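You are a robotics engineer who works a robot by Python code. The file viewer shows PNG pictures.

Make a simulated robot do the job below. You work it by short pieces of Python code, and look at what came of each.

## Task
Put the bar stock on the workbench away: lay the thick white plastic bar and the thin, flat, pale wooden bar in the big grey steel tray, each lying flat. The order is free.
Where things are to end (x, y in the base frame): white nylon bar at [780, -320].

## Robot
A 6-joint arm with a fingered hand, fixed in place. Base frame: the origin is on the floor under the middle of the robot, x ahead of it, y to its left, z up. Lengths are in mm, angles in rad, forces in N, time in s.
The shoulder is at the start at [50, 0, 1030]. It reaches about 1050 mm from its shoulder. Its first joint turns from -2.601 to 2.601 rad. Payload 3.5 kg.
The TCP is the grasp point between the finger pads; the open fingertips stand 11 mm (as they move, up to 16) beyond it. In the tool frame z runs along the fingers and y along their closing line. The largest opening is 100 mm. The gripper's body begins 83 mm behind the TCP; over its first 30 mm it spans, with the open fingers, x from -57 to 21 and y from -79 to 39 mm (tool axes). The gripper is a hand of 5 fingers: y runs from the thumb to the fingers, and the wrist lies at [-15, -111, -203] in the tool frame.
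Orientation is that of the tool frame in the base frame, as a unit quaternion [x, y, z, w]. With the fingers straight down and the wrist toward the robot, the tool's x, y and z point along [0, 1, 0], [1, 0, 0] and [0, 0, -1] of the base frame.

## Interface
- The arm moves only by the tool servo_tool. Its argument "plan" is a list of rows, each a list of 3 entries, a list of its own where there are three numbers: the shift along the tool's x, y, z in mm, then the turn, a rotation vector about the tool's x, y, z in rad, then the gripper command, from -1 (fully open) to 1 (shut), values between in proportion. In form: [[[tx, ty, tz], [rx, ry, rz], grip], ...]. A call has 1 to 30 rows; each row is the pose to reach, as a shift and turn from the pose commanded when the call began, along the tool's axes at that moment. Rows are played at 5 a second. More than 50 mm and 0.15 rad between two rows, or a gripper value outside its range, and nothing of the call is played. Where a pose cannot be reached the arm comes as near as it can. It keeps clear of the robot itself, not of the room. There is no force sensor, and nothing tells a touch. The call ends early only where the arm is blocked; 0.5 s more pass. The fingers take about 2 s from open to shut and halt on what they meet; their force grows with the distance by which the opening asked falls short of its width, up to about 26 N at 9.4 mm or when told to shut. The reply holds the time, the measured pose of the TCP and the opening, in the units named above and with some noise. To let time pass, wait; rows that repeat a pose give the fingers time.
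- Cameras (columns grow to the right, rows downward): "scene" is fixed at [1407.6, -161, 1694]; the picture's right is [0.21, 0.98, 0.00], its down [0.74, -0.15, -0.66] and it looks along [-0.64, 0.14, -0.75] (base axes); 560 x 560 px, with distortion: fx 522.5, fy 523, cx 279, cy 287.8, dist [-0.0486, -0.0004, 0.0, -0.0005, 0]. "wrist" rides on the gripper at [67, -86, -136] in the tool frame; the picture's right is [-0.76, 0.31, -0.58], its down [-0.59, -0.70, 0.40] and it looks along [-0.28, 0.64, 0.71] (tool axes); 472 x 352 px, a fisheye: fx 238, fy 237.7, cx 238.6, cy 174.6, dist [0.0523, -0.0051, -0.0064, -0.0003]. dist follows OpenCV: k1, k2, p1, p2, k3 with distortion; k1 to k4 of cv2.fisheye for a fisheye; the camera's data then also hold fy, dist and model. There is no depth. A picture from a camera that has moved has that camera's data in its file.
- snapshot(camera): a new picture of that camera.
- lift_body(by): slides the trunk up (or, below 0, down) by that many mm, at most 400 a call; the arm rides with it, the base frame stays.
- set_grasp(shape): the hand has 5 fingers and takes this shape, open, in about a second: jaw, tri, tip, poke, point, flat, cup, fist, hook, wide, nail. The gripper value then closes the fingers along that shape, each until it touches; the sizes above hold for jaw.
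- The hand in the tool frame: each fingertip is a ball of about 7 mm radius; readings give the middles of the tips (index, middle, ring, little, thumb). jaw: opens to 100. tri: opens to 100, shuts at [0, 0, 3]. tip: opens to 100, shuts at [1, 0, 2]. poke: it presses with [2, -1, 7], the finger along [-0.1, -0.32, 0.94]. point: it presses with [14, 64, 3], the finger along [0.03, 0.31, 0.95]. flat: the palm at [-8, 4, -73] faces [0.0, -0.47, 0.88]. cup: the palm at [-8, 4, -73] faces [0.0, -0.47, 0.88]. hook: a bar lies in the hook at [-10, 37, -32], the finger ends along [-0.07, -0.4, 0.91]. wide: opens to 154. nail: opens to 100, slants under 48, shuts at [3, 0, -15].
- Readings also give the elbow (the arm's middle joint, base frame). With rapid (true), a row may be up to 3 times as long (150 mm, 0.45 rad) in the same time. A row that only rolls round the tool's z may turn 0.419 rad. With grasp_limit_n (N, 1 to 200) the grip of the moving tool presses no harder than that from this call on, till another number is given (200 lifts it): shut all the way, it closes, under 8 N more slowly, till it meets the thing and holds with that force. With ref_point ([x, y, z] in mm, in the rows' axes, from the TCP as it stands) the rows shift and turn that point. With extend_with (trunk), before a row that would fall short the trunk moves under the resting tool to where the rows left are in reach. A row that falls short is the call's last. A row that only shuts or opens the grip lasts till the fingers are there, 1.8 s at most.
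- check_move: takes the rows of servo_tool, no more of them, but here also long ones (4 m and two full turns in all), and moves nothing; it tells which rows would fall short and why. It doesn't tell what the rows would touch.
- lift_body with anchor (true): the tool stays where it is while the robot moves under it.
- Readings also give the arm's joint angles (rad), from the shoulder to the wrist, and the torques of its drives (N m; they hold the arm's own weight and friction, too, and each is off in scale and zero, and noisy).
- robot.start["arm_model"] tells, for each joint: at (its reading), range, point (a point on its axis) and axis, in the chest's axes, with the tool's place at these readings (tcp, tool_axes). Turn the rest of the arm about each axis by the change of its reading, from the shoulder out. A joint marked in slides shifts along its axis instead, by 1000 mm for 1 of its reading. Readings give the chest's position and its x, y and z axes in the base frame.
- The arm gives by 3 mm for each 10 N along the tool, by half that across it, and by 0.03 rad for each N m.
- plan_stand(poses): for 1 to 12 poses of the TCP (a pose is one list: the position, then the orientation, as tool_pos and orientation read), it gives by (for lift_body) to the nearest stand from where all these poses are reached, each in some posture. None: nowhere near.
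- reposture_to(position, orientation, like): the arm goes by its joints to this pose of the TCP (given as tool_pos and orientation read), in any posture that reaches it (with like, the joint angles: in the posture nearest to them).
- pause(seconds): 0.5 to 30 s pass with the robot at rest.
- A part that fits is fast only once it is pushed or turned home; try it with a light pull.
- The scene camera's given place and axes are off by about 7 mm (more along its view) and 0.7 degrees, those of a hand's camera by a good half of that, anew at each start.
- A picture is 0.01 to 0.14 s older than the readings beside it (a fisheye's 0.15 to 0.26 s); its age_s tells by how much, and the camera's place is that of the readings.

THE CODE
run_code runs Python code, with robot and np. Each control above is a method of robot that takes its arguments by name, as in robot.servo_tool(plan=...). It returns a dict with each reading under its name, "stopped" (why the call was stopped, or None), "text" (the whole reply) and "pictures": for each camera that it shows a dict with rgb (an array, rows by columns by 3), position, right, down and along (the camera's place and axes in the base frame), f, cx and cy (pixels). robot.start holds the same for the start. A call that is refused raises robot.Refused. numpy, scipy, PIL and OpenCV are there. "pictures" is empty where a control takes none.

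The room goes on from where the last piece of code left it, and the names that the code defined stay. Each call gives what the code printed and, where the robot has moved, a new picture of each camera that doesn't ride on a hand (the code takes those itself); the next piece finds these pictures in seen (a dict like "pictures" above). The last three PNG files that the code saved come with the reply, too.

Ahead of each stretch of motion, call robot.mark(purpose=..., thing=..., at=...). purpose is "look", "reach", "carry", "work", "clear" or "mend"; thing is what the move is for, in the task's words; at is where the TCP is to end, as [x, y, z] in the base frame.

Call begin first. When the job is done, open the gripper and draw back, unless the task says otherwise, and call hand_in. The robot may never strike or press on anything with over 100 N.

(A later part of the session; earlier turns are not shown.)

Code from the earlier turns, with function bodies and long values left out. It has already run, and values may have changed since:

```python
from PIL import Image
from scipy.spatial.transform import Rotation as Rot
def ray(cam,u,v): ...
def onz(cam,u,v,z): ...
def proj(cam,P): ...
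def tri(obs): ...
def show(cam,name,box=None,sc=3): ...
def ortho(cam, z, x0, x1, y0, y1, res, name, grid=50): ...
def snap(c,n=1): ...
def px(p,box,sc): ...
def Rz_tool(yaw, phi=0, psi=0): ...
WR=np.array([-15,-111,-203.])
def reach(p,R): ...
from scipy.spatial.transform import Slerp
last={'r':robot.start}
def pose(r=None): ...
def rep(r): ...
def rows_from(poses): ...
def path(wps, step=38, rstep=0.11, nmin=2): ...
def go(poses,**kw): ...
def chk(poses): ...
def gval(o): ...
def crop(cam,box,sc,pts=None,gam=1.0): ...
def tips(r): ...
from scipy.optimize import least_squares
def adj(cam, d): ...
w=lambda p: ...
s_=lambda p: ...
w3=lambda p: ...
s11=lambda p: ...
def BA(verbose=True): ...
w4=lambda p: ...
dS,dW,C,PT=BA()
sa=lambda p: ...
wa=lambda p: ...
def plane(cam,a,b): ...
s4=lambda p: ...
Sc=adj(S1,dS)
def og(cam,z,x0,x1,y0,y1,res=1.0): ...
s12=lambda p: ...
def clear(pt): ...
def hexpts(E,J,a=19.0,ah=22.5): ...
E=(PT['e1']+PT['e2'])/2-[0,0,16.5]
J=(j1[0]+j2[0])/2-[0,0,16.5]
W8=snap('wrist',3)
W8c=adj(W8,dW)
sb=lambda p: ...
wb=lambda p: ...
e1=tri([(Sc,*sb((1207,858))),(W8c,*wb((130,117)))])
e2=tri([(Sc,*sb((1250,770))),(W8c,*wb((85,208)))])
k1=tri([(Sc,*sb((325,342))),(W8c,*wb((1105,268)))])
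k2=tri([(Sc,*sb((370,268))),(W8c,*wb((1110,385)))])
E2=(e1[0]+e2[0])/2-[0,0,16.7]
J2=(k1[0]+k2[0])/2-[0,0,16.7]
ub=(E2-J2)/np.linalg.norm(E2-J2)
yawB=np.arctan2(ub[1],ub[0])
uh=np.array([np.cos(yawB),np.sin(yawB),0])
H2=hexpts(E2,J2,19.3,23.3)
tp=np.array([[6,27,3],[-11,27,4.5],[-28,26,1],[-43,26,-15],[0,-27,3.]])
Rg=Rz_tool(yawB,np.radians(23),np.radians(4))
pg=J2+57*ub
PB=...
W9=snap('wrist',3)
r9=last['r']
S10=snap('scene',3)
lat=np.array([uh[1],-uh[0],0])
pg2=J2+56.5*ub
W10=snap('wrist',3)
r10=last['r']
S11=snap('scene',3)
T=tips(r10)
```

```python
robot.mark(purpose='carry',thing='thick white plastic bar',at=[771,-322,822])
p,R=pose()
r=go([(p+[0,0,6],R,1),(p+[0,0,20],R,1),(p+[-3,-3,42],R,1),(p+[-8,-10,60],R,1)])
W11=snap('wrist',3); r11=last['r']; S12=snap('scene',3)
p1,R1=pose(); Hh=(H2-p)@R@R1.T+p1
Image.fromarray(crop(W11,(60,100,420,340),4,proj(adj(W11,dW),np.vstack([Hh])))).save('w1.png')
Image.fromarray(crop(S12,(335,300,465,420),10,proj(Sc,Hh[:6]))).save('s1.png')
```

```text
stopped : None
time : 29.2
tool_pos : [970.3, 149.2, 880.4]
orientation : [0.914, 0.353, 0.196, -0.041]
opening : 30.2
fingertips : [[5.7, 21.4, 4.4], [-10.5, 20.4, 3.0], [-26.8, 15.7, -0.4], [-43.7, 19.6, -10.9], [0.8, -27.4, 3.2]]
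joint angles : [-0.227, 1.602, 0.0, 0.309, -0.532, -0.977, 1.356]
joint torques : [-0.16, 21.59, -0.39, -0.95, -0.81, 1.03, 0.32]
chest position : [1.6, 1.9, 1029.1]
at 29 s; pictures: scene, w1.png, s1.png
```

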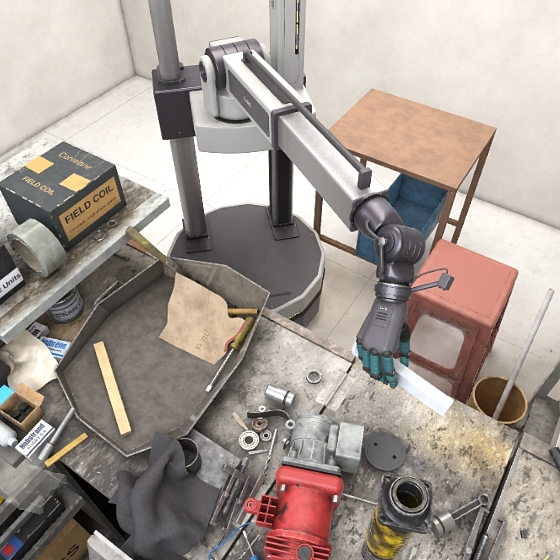

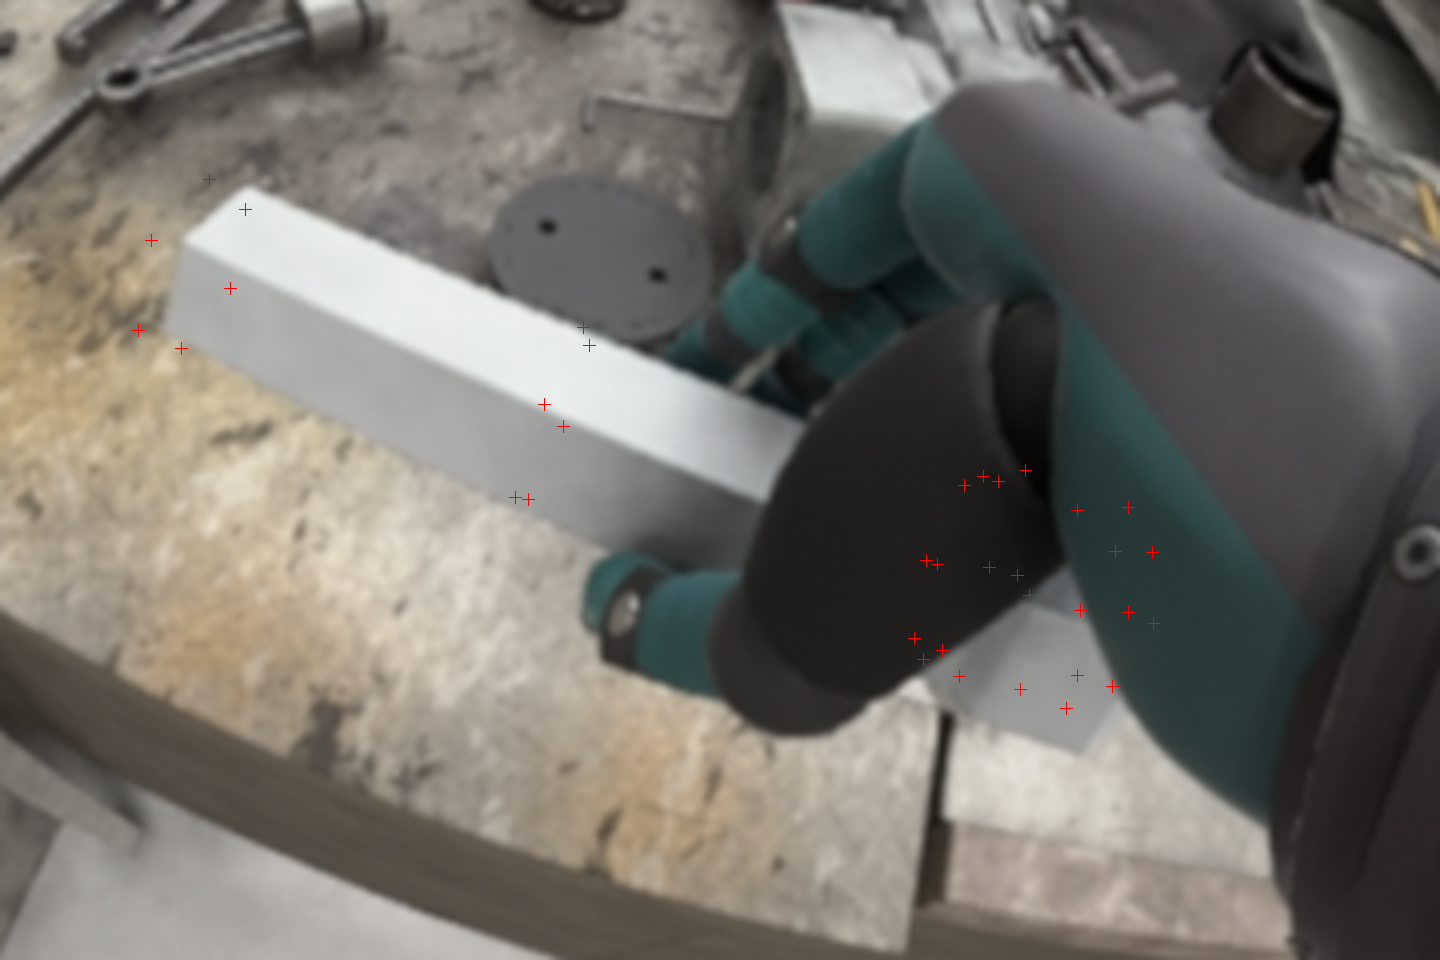

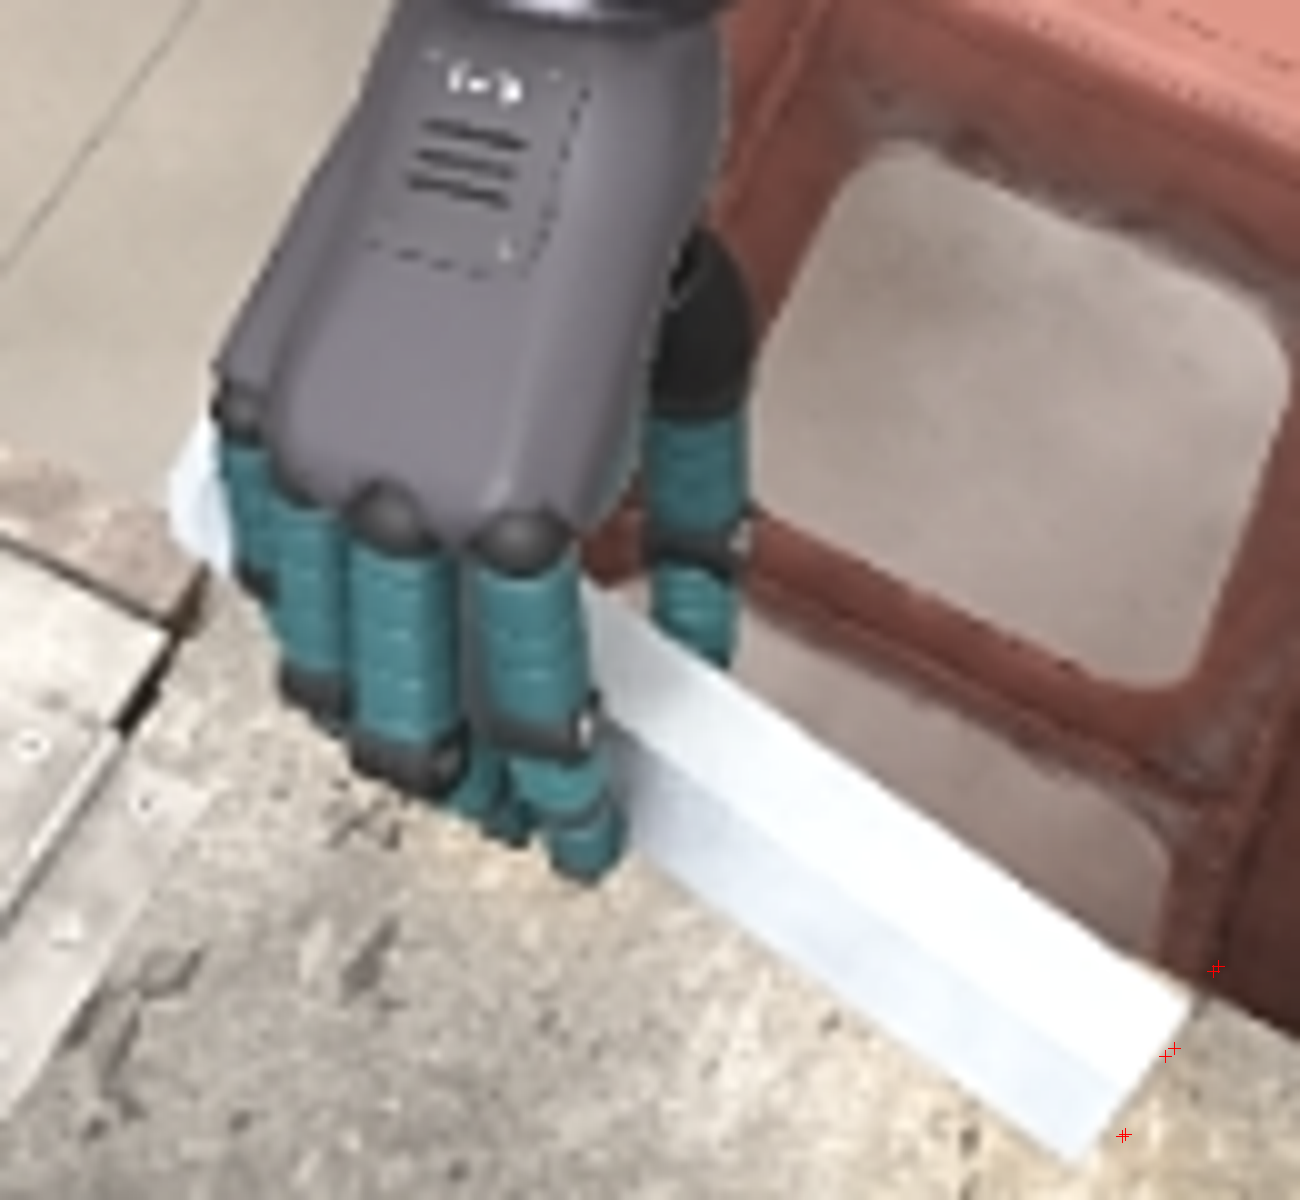

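```python
def vtx(s,k,r): return np.array([s,r*np.cos(np.radians(60*k)),r*np.sin(np.radians(60*k))])   # bar frame: x from the neck toward the plain end, y left, z up
def fitbar(obs,p0,R0):
    def f(x):
        Rb=R0@Rot.from_rotvec(x[3:]).as_matrix()
        return np.concatenate([proj(c,p0+x[:3]+Rb@v)[0]-uv for c,v,uv in obs])
    o=least_squares(f,np.zeros(6),x_scale=[1,1,1,.01,.01,.01]); x=o.x
    Rb=R0@Rot.from_rotvec(x[3:]).as_matrix(); print('res',o.fun,'yaw,pitch,roll',Rot.from_matrix(Rb).as_euler('ZYX',degrees=True))
    return p0+x[:3],Rb
wq=lambda p:px(p,(60,100),4); sq=lambda p:px(p,(335,300),10); Wc=adj(W11,dW)
obs=[(Wc,vtx(166,2,19.3),wq((248,185))),(Wc,vtx(166,1,19.3),wq((183,241))),(Wc,vtx(166,0,19.3),wq((167,333))),
     (Wc,vtx(-4,0,23.3),wq((975,718))),(Wc,vtx(-27,0,23.3),wq((1083,755))),(Wc,vtx(-4,1,23.3),wq((1025,605))),
     (Sc,vtx(166,1,19.3),sq((1192,1003))),(Sc,vtx(166,2,19.3),sq((1130,1100))),(Sc,vtx(166,3,19.3),sq((1076,1166)))]
R0=Rot.from_euler('z',yawB).as_matrix()
pb,Rb=fitbar(obs,J2+(p1-p),R0)
print('neck',pb,'end',pb+166*Rb[:,0],'centre',pb+65.5*Rb[:,0],'tcp',p1)
T=tips(r11); print('tips in bar frame',(T-pb)@Rb)
allv=np.array([vtx(s,k,r_) for s,r_ in [(166,19.3),(0,19.3),(83,19.3),(-4,23.3),(-27,23.3),(-35,15)] for k in range(6)])
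Image.fromarray(crop(W11,(60,100,420,340),4,proj(Wc,pb+allv@Rb.T))).save('w1.png')
Image.fromarray(crop(S12,(335,300,465,420),10,proj(Sc,pb+allv@Rb.T),gam=2)).save('s1.png')
```

```text
res [-0.7  1.1  0.  -0.   0.1 -1.  -1.7 -0.8  0.5  0.2  1.   0.1 -0.7  0.6
 -0.2 -1.2 -0.5 -0.2] yaw,pitch,roll [37.5  5.4  3. ]
neck [920.7 116.5 887.7] end [1051.9  216.9  871.9] centre [972.4 156.1 881.5] tcp [970.3 149.2 880.4]
tips in bar frame [[ 68.2 -25.2   0. ]
 [ 53.3 -25.9  -6.5]
 [ 37.1 -22.8 -11.7]
 [ 17.5 -27.8  -9.9]
 [ 60.2  22.7  -7.1]]
at 29 s; pictures: w1.png, s1.png
```

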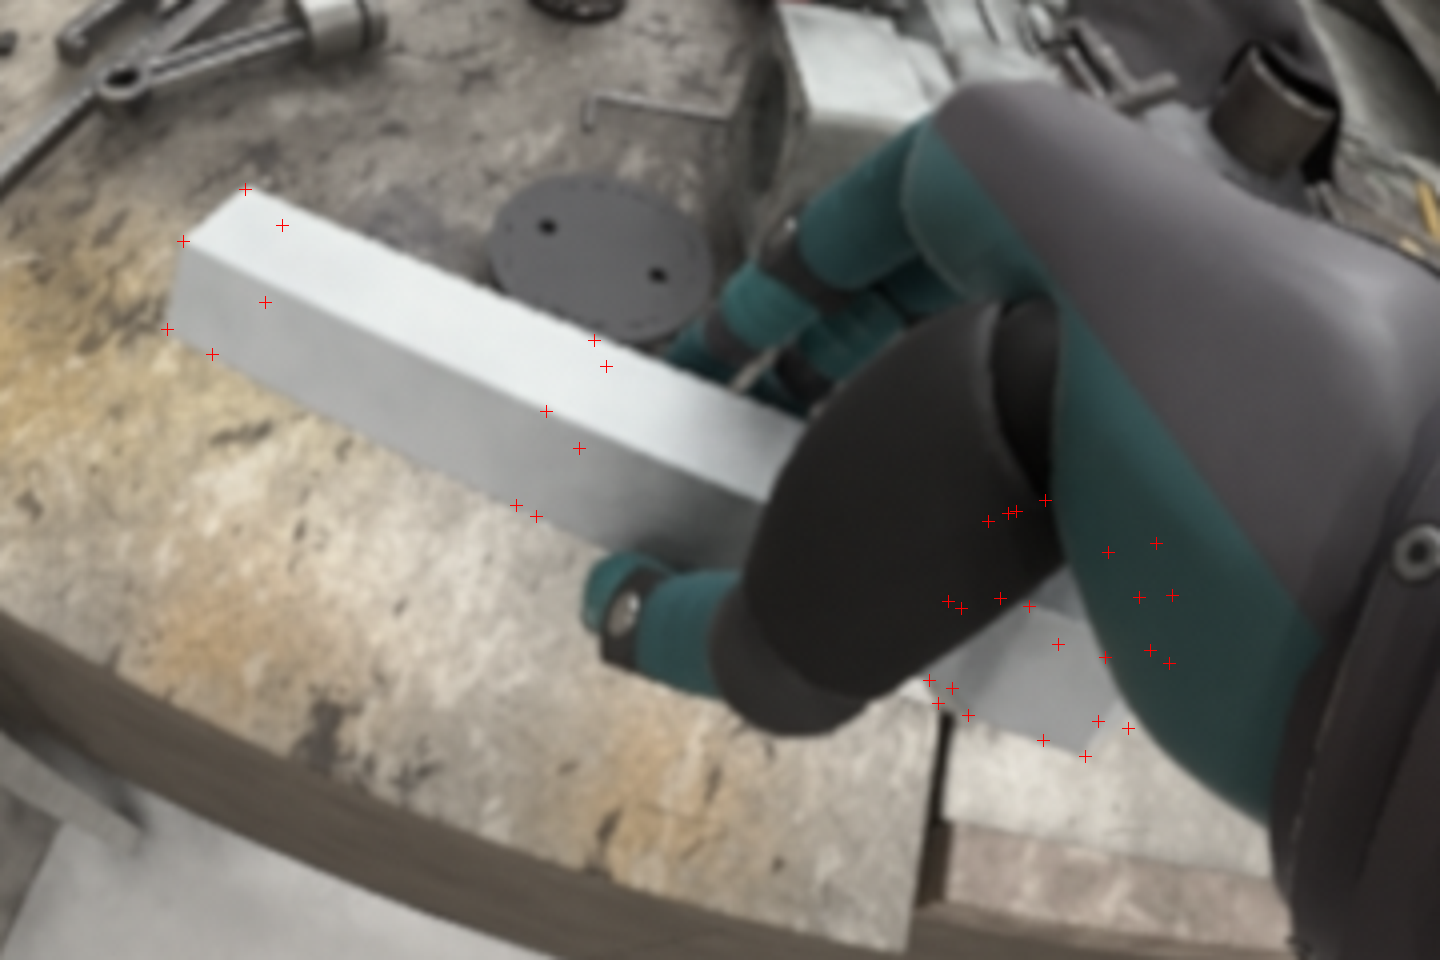

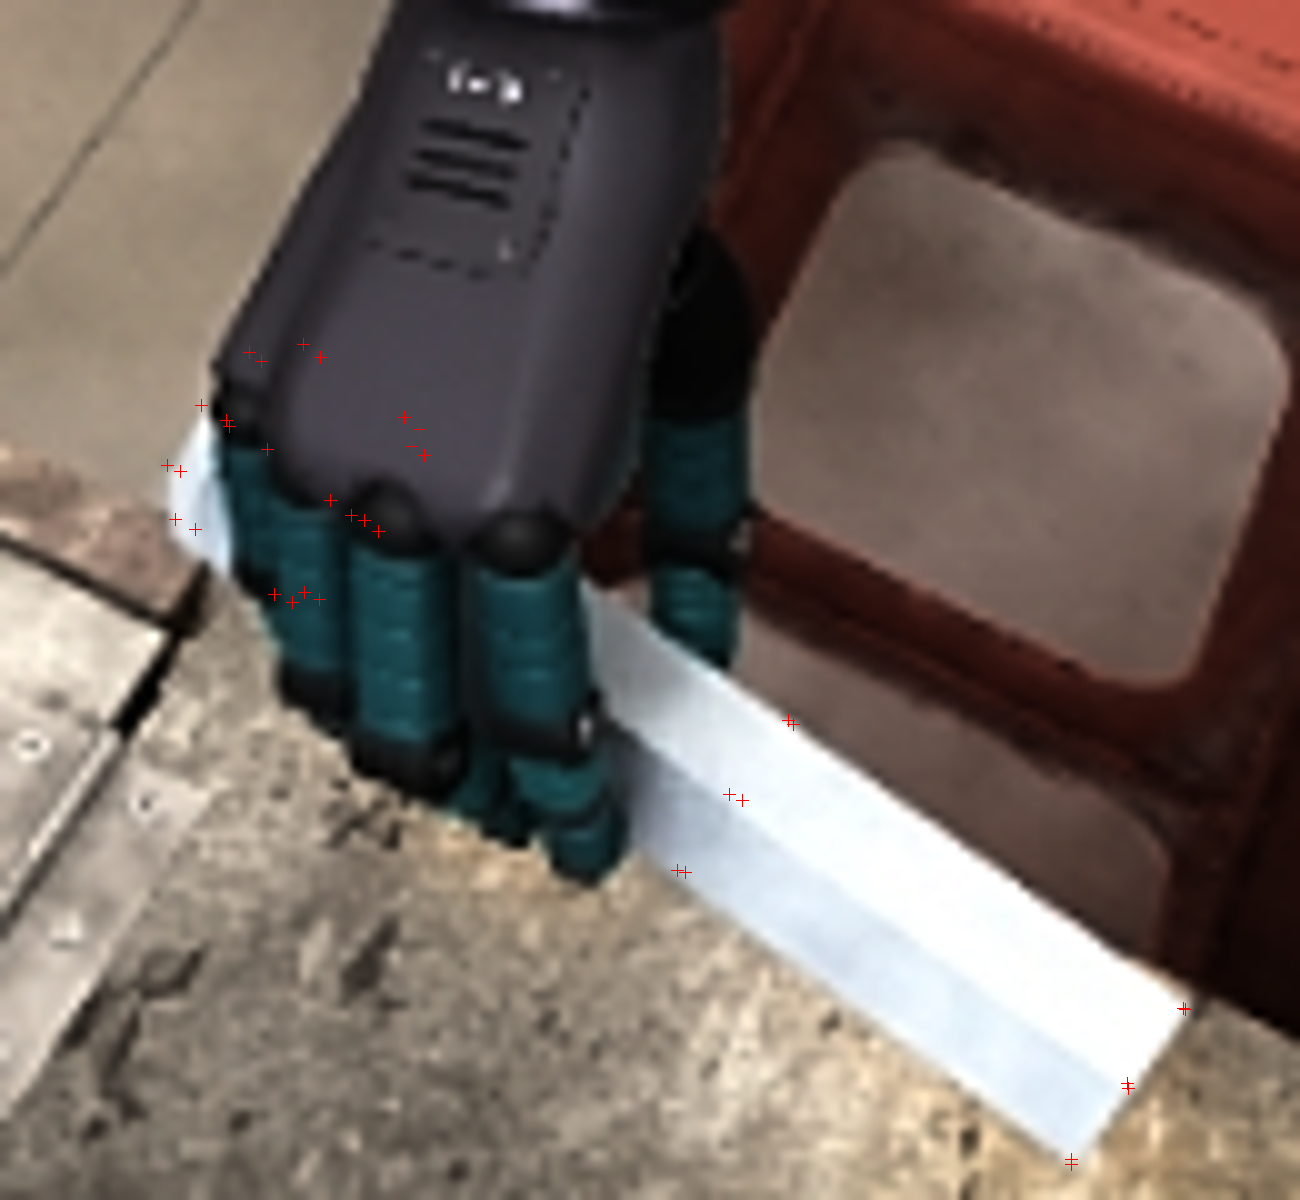

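```python
def handpose(pb,Rb,ph,Rh,yaw,zfloor=803.0,c=(780,-320),roll=0):
    Rt=Rot.from_euler('ZYX',[yaw,1.3,roll],degrees=True).as_matrix()
    neck=np.array([c[0],c[1],0])-63*Rt[:,0]; neck[2]=zfloor+20.1
    D=Rt@Rb.T
    return neck+D@(ph-pb),D@Rh
pf,Rf=handpose(pb,Rb,p1,R1,5)
print(pf,reach(pf,Rf),'tips z',(pf+np.array(r11['fingertips'])@Rf.T)[:,2])
def armclear(p,R):
    wv=p+R@WR; sh=np.array([50.7,0,1030]); u=(wv-sh)/np.linalg.norm(wv-sh); l=np.cross([0,0,1],u); l/=np.linalg.norm(l); up=np.cross(u,l); L=np.linalg.norm(wv-sh)
    out=[]
    for a,b in [([486,-220,950],[797,-540,950]),([609,-235,871],[567,-310,957]),([642,-117,883],[605,-235,883])]:
        m=1e9
        for t in np.linspace(0,1,30):
            q=np.array(a)*(1-t)+np.array(b)*t-sh; s=q@u
            d=np.linalg.norm(np.maximum([abs(q@l)-38,abs(q@up)-38,s-(L-90)],0)); m=min(m,d,np.linalg.norm(q+sh-wv)-55)
        out.append(round(m))
    return out
print('clear shelf, brush, rim',armclear(pf,Rf))
sl=Slerp([0,1],Rot.from_matrix([R1,Rf])); Rs=lambda t:sl(t).as_matrix()
PE=path([([935,85,922],Rs(.1),1),([850,-70,938],Rs(.45),1),([790,-240,920],Rs(.85),1),(pf+[1,6,68],Rf,1),(pf+[0,0,38],Rf,1)],step=34)
chk(PE+[(pf,Rf,1)]); print(len(PE))
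for q,Rr,g in PE:
    D=Rr@R1.T; print(q,'head',q+D@(pb-35*Rb[:,0]-p1),'end',q+D@(pb+166*Rb[:,0]-p1),armclear(q,Rr))
```

```text
[ 777.1 -324.5  820.3] (np.float64(639.2134212491566), array([ 653.3, -211.2,  980.3])) tips z [821.6 815.4 810.6 812.8 814.6]
clear shelf, brush, rim [26, 56, 50]
every row is in reach
fingertips at the last pose, as now bent (base frame): [[789.0, -346.0, 820.0], [774.0, -347.0, 813.0], [758.0, -346.0, 808.0], [739.0, -353.0, 811.0], [777.0, -299.0, 813.0]]
19
[965.7 140.9 887.6] head [888.   87.6 898.1] end [1047.8  208.   879.2] [278, 344, 244]
[955.8 122.8 902.5] head [877.2  70.7 912.8] end [1038.9  188.5  894.2] [274, 341, 242]
[942.   97.8 917.9] head [862.3  47.4 928. ] end [1026.6  161.7  909.9] [267, 335, 239]
[927.5  71.5 924.6] head [846.2  23.5 934.5] end [1013.9  133.   917. ] [258, 326, 232]
[911.6  44.2 929.3] head [828.6  -0.8 938.7] end [1000.3  102.5  922. ] [249, 317, 225]
[895.  16. 933.] head [810.5 -25.9 942. ] end [985.8  71.1 926.1] [239, 306, 217]
[878.6 -12.8 935.7] head [792.6 -51.7 944.4] end [971.4  38.9 929.3] [228, 295, 209]
[863.2 -42.  937.4] head [775.7 -77.7 945.6] end [957.7   6.3 931.5] [216, 282, 200]
[849.4 -71.4 938. ] head [ 760.6 -103.9  945.7] end [945.7 -26.5 932.5] [203, 268, 192]
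[ 836.6 -101.2  937.2] head [ 746.6 -130.1  944.4] end [934.7 -60.3 932.2] [189, 253, 185]
[ 824.1 -131.7  935.1] head [ 732.9 -156.9  941.8] end [923.8 -94.8 930.7] [173, 236, 177]
[ 812.4 -162.5  931.9] head [ 720.3 -184.   938. ] end [ 913.5 -129.7  928. ] [157, 217, 165]
[ 802.1 -193.4  927.7] head [ 709.1 -211.1  933.3] end [ 904.4 -164.6  924.5] [140, 198, 155]
[ 793.6 -224.   922.8] head [ 699.9 -238.   927.9] end [ 897.  -199.4  920.2] [123, 179, 148]
[ 787.2 -255.6  916.9] head [ 693.  -266.2  921.4] end [ 891.4 -234.8  914.8] [105, 159, 142]
[ 781.8 -291.4  906.6] head [ 687.4 -298.9  910.7] end [ 886.7 -274.   905. ] [84, 132, 132]
[ 778.4 -316.7  891.3] head [ 683.7 -321.1  894.9] end [ 883.8 -302.6  890.2] [66, 109, 117]
[ 777.3 -323.4  871.3] head [ 682.6 -327.4  874.8] end [ 882.8 -309.9  870.3] [50, 92, 98]
[ 777.1 -324.5  858.3] head [ 682.4 -328.5  861.9] end [ 882.6 -311.   857.3] [42, 82, 86]
at 29 s; pictures: scene
```

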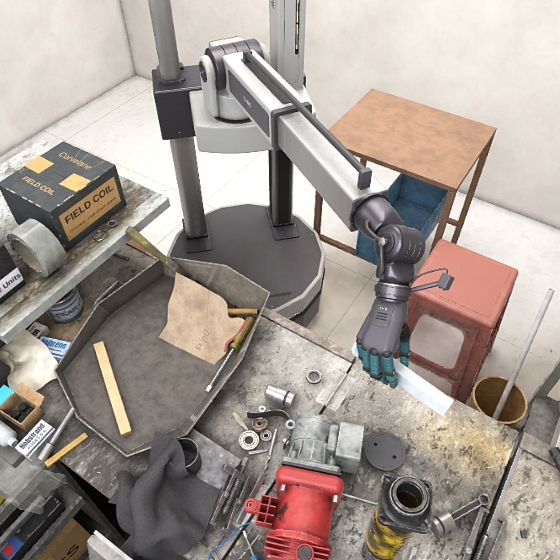

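```python
robot.mark(purpose='carry',thing='thick white plastic bar',at=pf.round(1).tolist())
r=go(PE)
W12=snap('wrist',3); r12=last['r']; S13=snap('scene',3)
p2,R2=pose(); D=R2@R1.T; pb2=p2+D@(pb-p1); Rb2=D@Rb
Wc=adj(W12,dW)
Image.fromarray(crop(W12,(60,100,420,340),4,proj(Wc,pb2+allv@Rb2.T))).save('w1.png')
Image.fromarray(crop(S13,(80,300,210,430),9,proj(Sc,pb2+allv[:6]@Rb2.T),gam=1.3)).save('s1.png')
```

```text
stopped : None
time : 34.0
tool_pos : [779.7, -325.7, 857.9]
orientation : [0.967, 0.09, 0.236, 0.04]
opening : 29.4
fingertips : [[5.7, 21.4, 4.4], [-10.5, 18.4, 2.9], [-27.6, 16.3, 0.2], [-43.7, 19.6, -10.9], [0.2, -26.8, 2.4]]
joint angles : [0.335, 1.55, 0.0, 0.162, -0.606, -0.859, 1.45]
joint torques : [0.22, 17.85, -0.66, -1.53, -0.85, 0.91, 0.35]
chest position : [-0.4, 0.0, 1029.2]
at 34 s; pictures: scene, w1.png, s1.png
```

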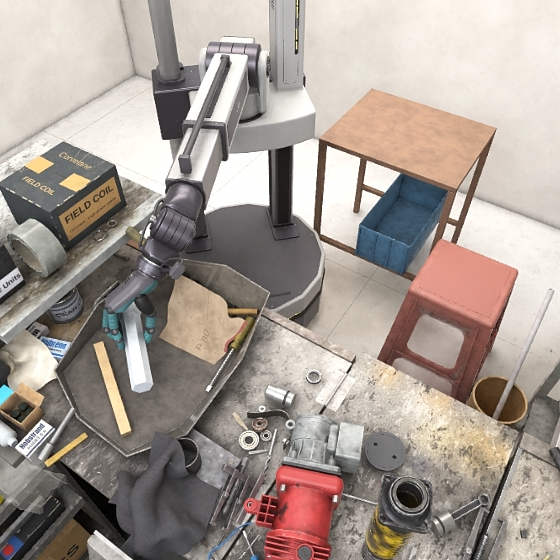

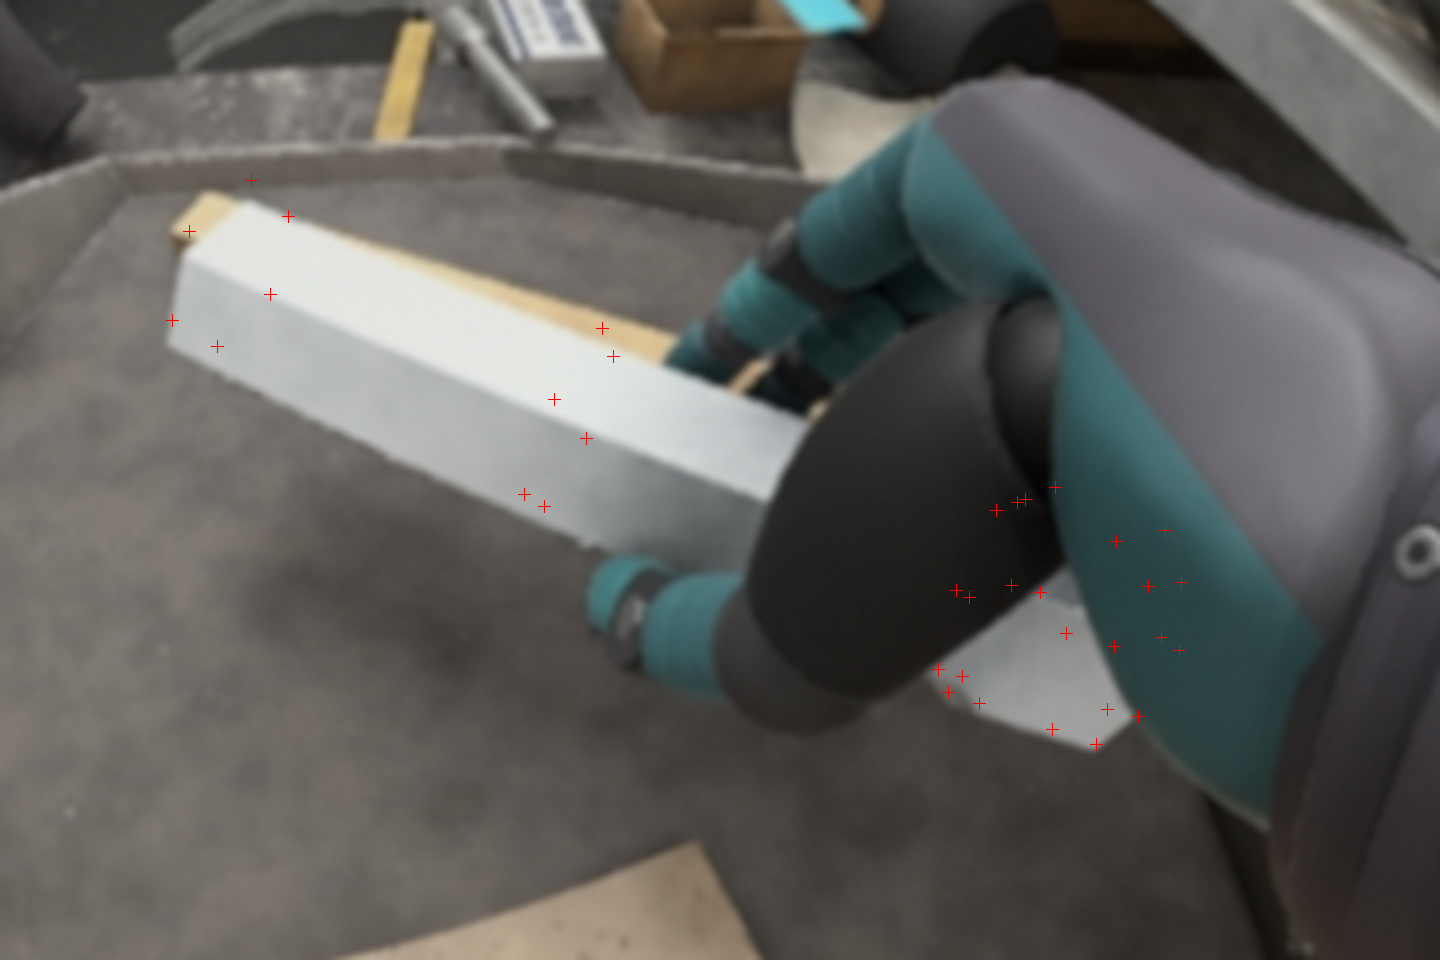

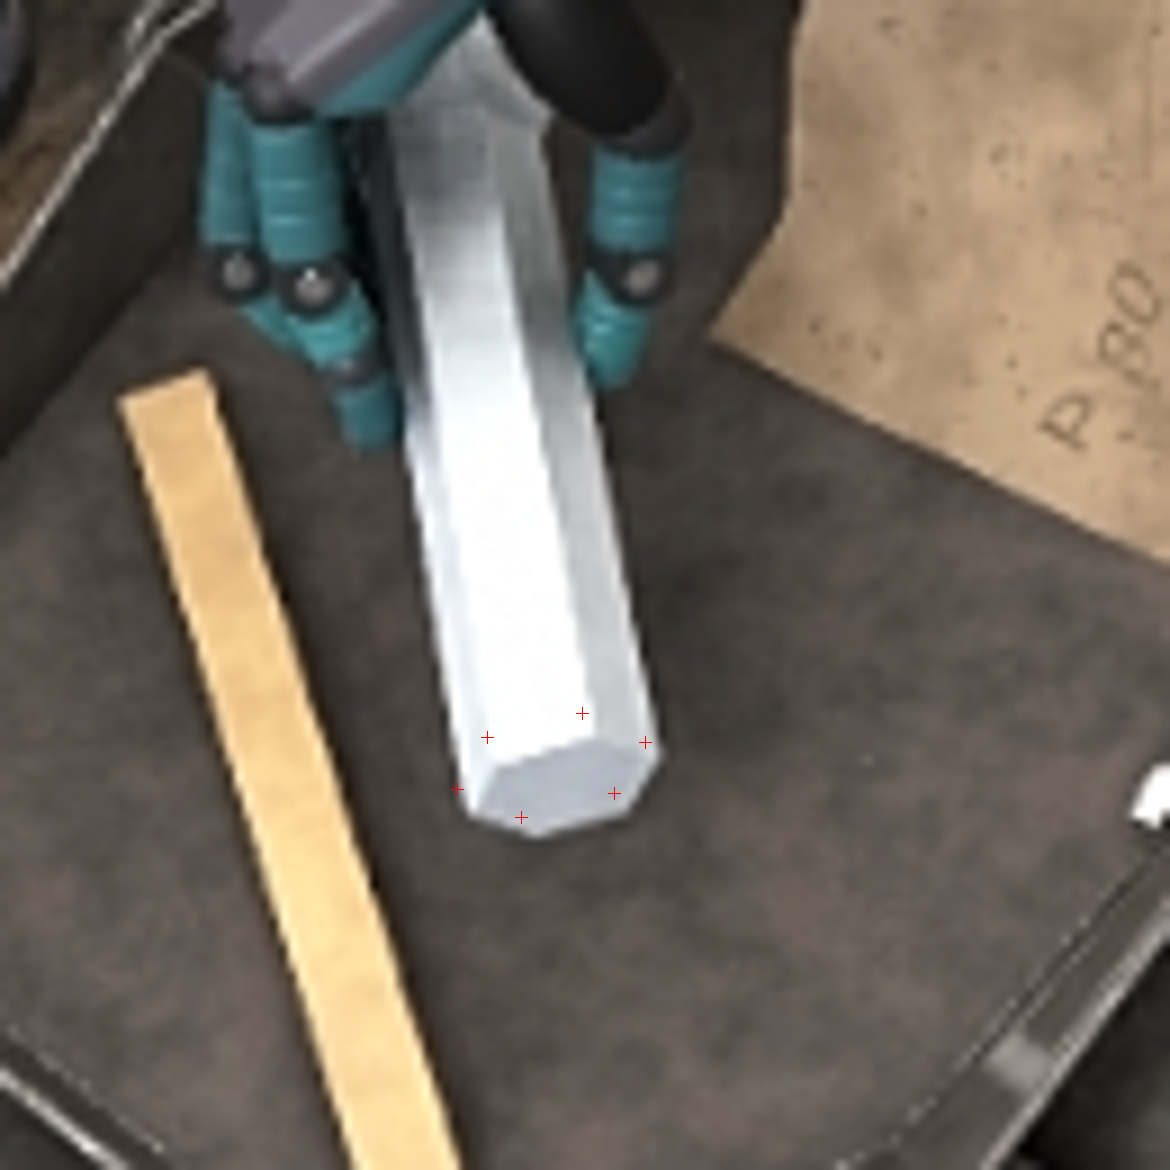

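```python
s9=lambda p:px(p,(80,300),9)
obs=[(Wc,vtx(166,2,19.3),wq((249,198))),(Wc,vtx(166,1,19.3),wq((183,252))),(Wc,vtx(166,0,19.3),wq((165,344))),
     (Wc,vtx(-4,0,23.3),wq((982,718))),(Wc,vtx(-27,0,23.3),wq((1095,752))),(Wc,vtx(-4,1,23.3),wq((1045,598))),
     (Sc,vtx(166,0,19.3),s9((662,762))),(Sc,vtx(166,1,19.3),s9((595,737))),(Sc,vtx(166,2,19.3),s9((498,763))),(Sc,vtx(166,3,19.3),s9((468,814))),(Sc,vtx(166,4,19.3),s9((533,840))),(Sc,vtx(166,5,19.3),s9((630,815))),(Sc,vtx(-4,0,23.3),s9((553,115)))]
pb2,Rb2=fitbar(obs,pb2,Rb2)
print('neck',pb2,'end',pb2+166*Rb2[:,0],'centre',pb2+65.5*Rb2[:,0],'tcp',p2)
print('tips in bar frame',(tips(r12)-pb2)@Rb2)
for yaw in (4,5):
  for roll in (0,3):
    pf,Rf=handpose(pb2,Rb2,p2,R2,yaw,roll=roll)
    print(yaw,roll,pf,reach(pf,Rf)[1],'tips z',(pf+np.array(r12['fingertips'])@Rf.T)[:,2],armclear(pf,Rf),np.degrees(Rot.from_matrix(Rf@R2.T).as_rotvec()))
Image.fromarray(crop(W12,(60,100,420,340),4,proj(Wc,pb2+allv@Rb2.T))).save('w1.png')
```

```text
res [-0.5  1.2  0.6  0.2  1.4 -0.7 -1.4 -1.5  0.7  0.1 -2.6 -0.3 -0.4 -0.9
 -0.  -0.9  0.2 -1.1  0.4 -1.4  0.3 -1.6 -0.2 -1.4  1.7 -1.8] yaw,pitch,roll [4.7 3.5 1.2]
neck [ 720.1 -323.9  861.6] end [ 885.2 -310.2  851.6] centre [ 785.2 -318.5  857.7] tcp [ 779.7 -325.7  857.9]
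tips in bar frame [[ 67.9 -27.5   2.2]
 [ 53.1 -26.5  -5.1]
 [ 36.9 -26.4 -11.6]
 [ 17.7 -30.7  -9.7]
 [ 59.   19.6  -5.8]]
4 0 [ 776.9 -326.9  821.8] [ 647.7 -209.6  974.5] tips z [823.7 816.8 810.7 813.  816. ] [25, 49, 42] [-1.  -2.3 -0.7]
4 3 [ 776.8 -326.9  821.4] [ 648.4 -217.6  980.5] tips z [822.3 815.5 809.3 811.4 817. ] [20, 50, 49] [ 2.  -2.  -0.8]
5 0 [ 777.  -327.   821.8] [ 645.8 -212.   974.5] tips z [823.7 816.8 810.7 813.  816. ] [23, 47, 42] [-1.  -2.3  0.3]
5 3 [ 777.  -327.   821.4] [ 646.7 -219.9  980.5] tips z [822.3 815.5 809.3 811.4 817. ] [18, 48, 49] [ 2.  -2.   0.2]
at 34 s; pictures: w1.png
```

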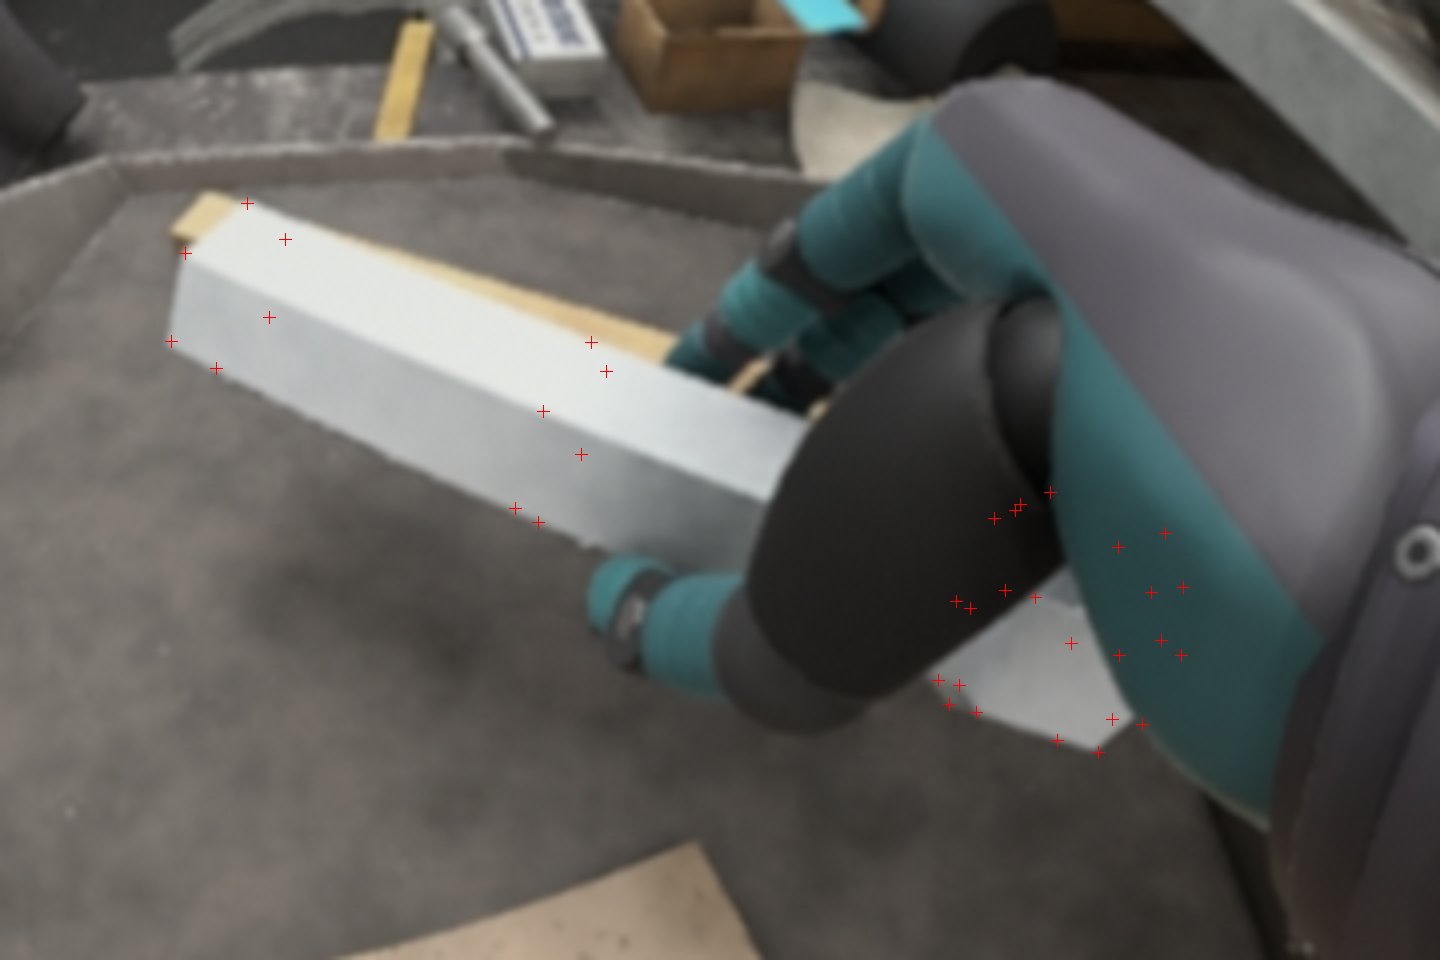

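```python
pf,Rf=handpose(pb2,Rb2,p2,R2,4.5,roll=0.5); pf=pf+[-0.5,0.5,0.5]
robot.mark(purpose='carry',thing='thick white plastic bar',at=pf.round(1).tolist())
Rm=Slerp([0,1],Rot.from_matrix([R2,Rf]))(0.6).as_matrix()
r=go([(pf+[1.5,0.5,24],Rm,1),(pf+[0,0,11],Rf,1),(pf+[0,0,4],Rf,1),(pf,Rf,1)])
W13=snap('wrist',3); r13=last['r']; S14=snap('scene',3)
Image.fromarray(crop(W13,(60,100,420,340),4)).save('w1.png')
Image.fromarray(crop(S14,(70,180,220,440),5)).save('s1.png')
print(tips(r13))
```

```text
stopped : None
time : 35.1
tool_pos : [776.9, -325.3, 824.6]
orientation : [0.962, 0.091, 0.254, 0.047]
opening : 29.6
fingertips : [[5.7, 21.4, 4.4], [-10.5, 18.4, 2.9], [-27.6, 16.3, 0.2], [-43.7, 19.6, -10.9], [0.2, -26.8, 2.4]]
joint angles : [0.339, 1.487, 0.0, 0.155, -0.656, -0.773, 1.527]
joint torques : [0.47, 13.27, -0.11, -3.48, -0.39, -0.05, 0.05]
chest position : [-0.8, 0.2, 1029.4]
[[ 787.2 -345.3  826.4]
 [ 772.2 -345.5  819.6]
 [ 755.9 -346.8  813.4]
 [ 737.1 -352.7  815.8]
 [ 774.2 -299.1  819. ]]
at 35 s; pictures: scene, w1.png, s1.png
```

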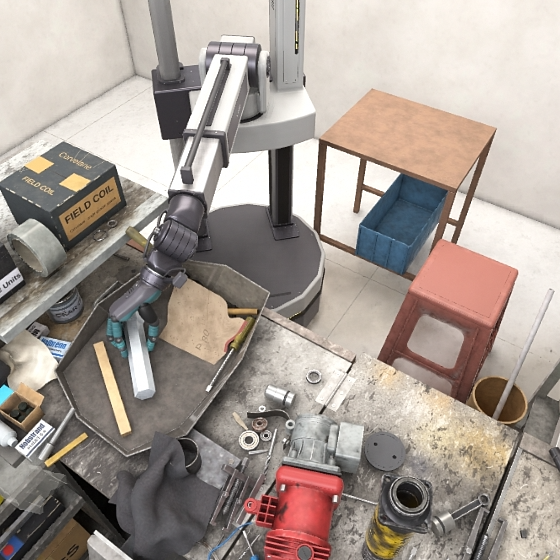

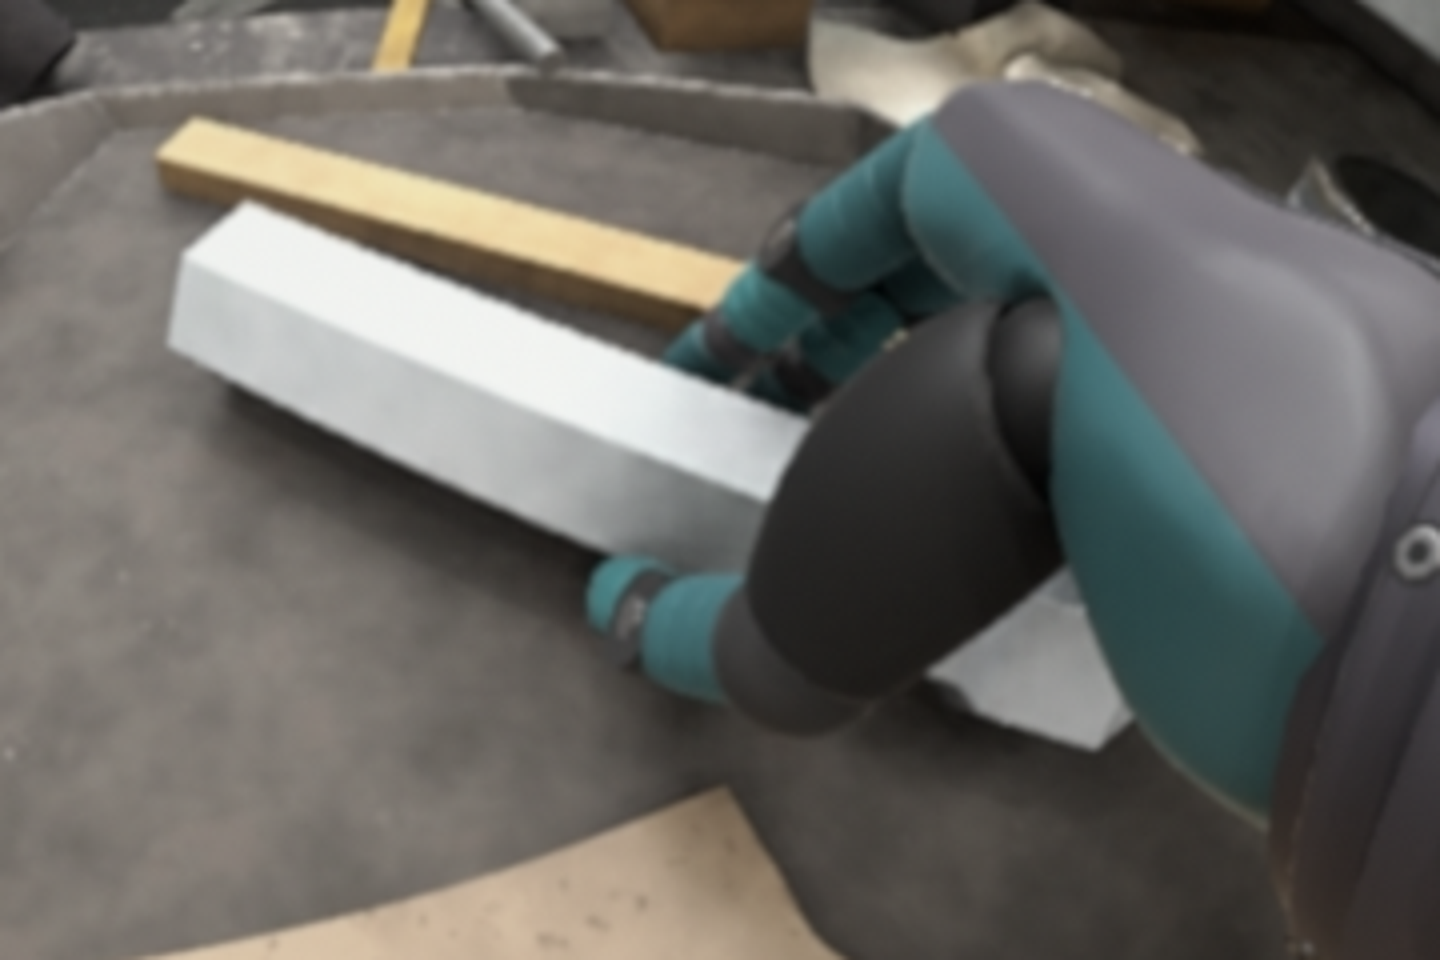

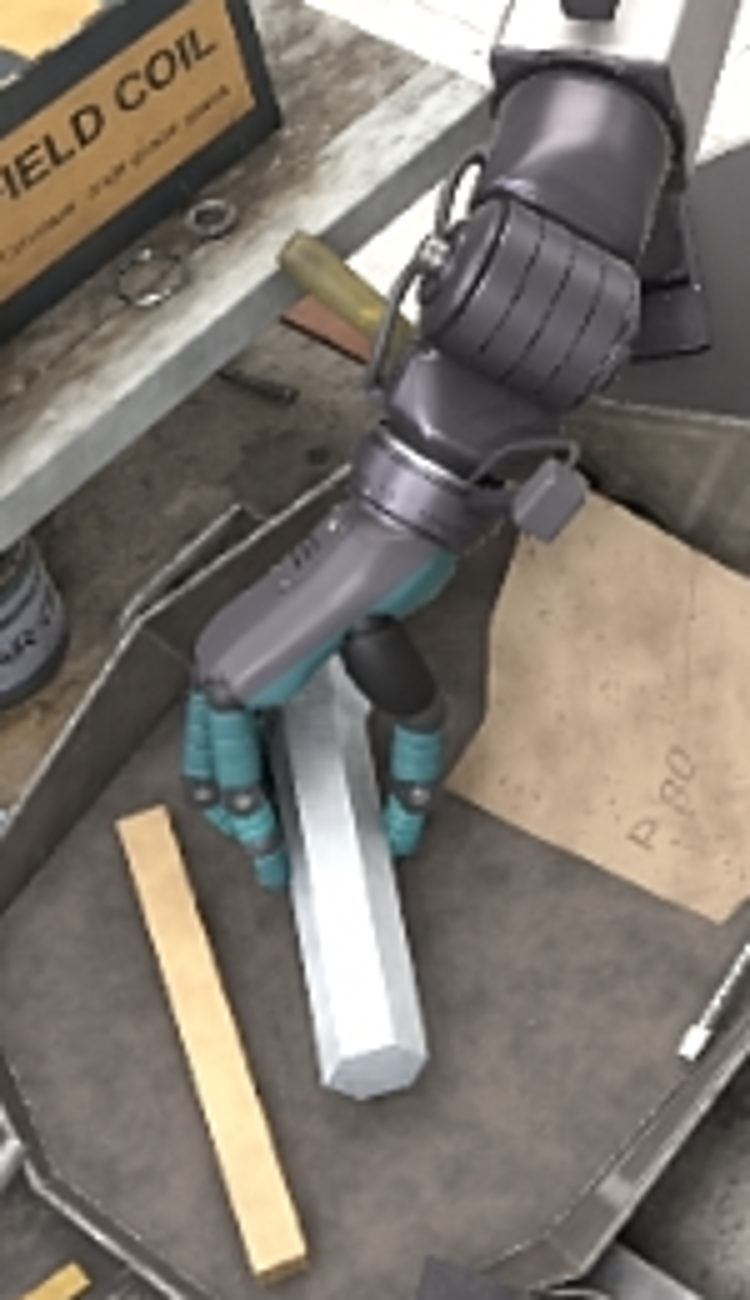

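```python
robot.mark(purpose='clear',thing='thick white plastic bar',at=[760,-230,1000])
p,R=pose()
r=go([(p,R,gval(64))])
W14=snap('wrist',3); r14=last['r']; S15=snap('scene',3)
Image.fromarray(crop(W14,(60,100,420,340),4)).save('w1.png')
Image.fromarray(crop(S15,(80,300,210,440),8)).save('s1.png')
print(tips(r14))
```

```text
stopped : None
time : 36.7
tool_pos : [775.5, -324.4, 821.6]
orientation : [0.962, 0.09, 0.254, 0.045]
opening : 65.1
fingertips : [[6.0, 38.7, 4.1], [-11.4, 39.2, 3.9], [-26.8, 40.0, -0.7], [-41.3, 39.7, -15.1], [-0.2, -39.2, 3.1]]
joint angles : [0.34, 1.485, 0.0, 0.155, -0.654, -0.773, 1.527]
joint torques : [0.1, 16.0, -0.57, -2.95, -0.55, 0.64, 0.16]
chest position : [-0.6, 0.0, 1029.2]
[[ 788.5 -361.3  826. ]
 [ 773.6 -365.2  817.9]
 [ 758.3 -368.8  814.6]
 [ 738.7 -370.8  820.1]
 [ 771.  -286.2  813.6]]
at 37 s; pictures: scene, w1.png, s1.png
```

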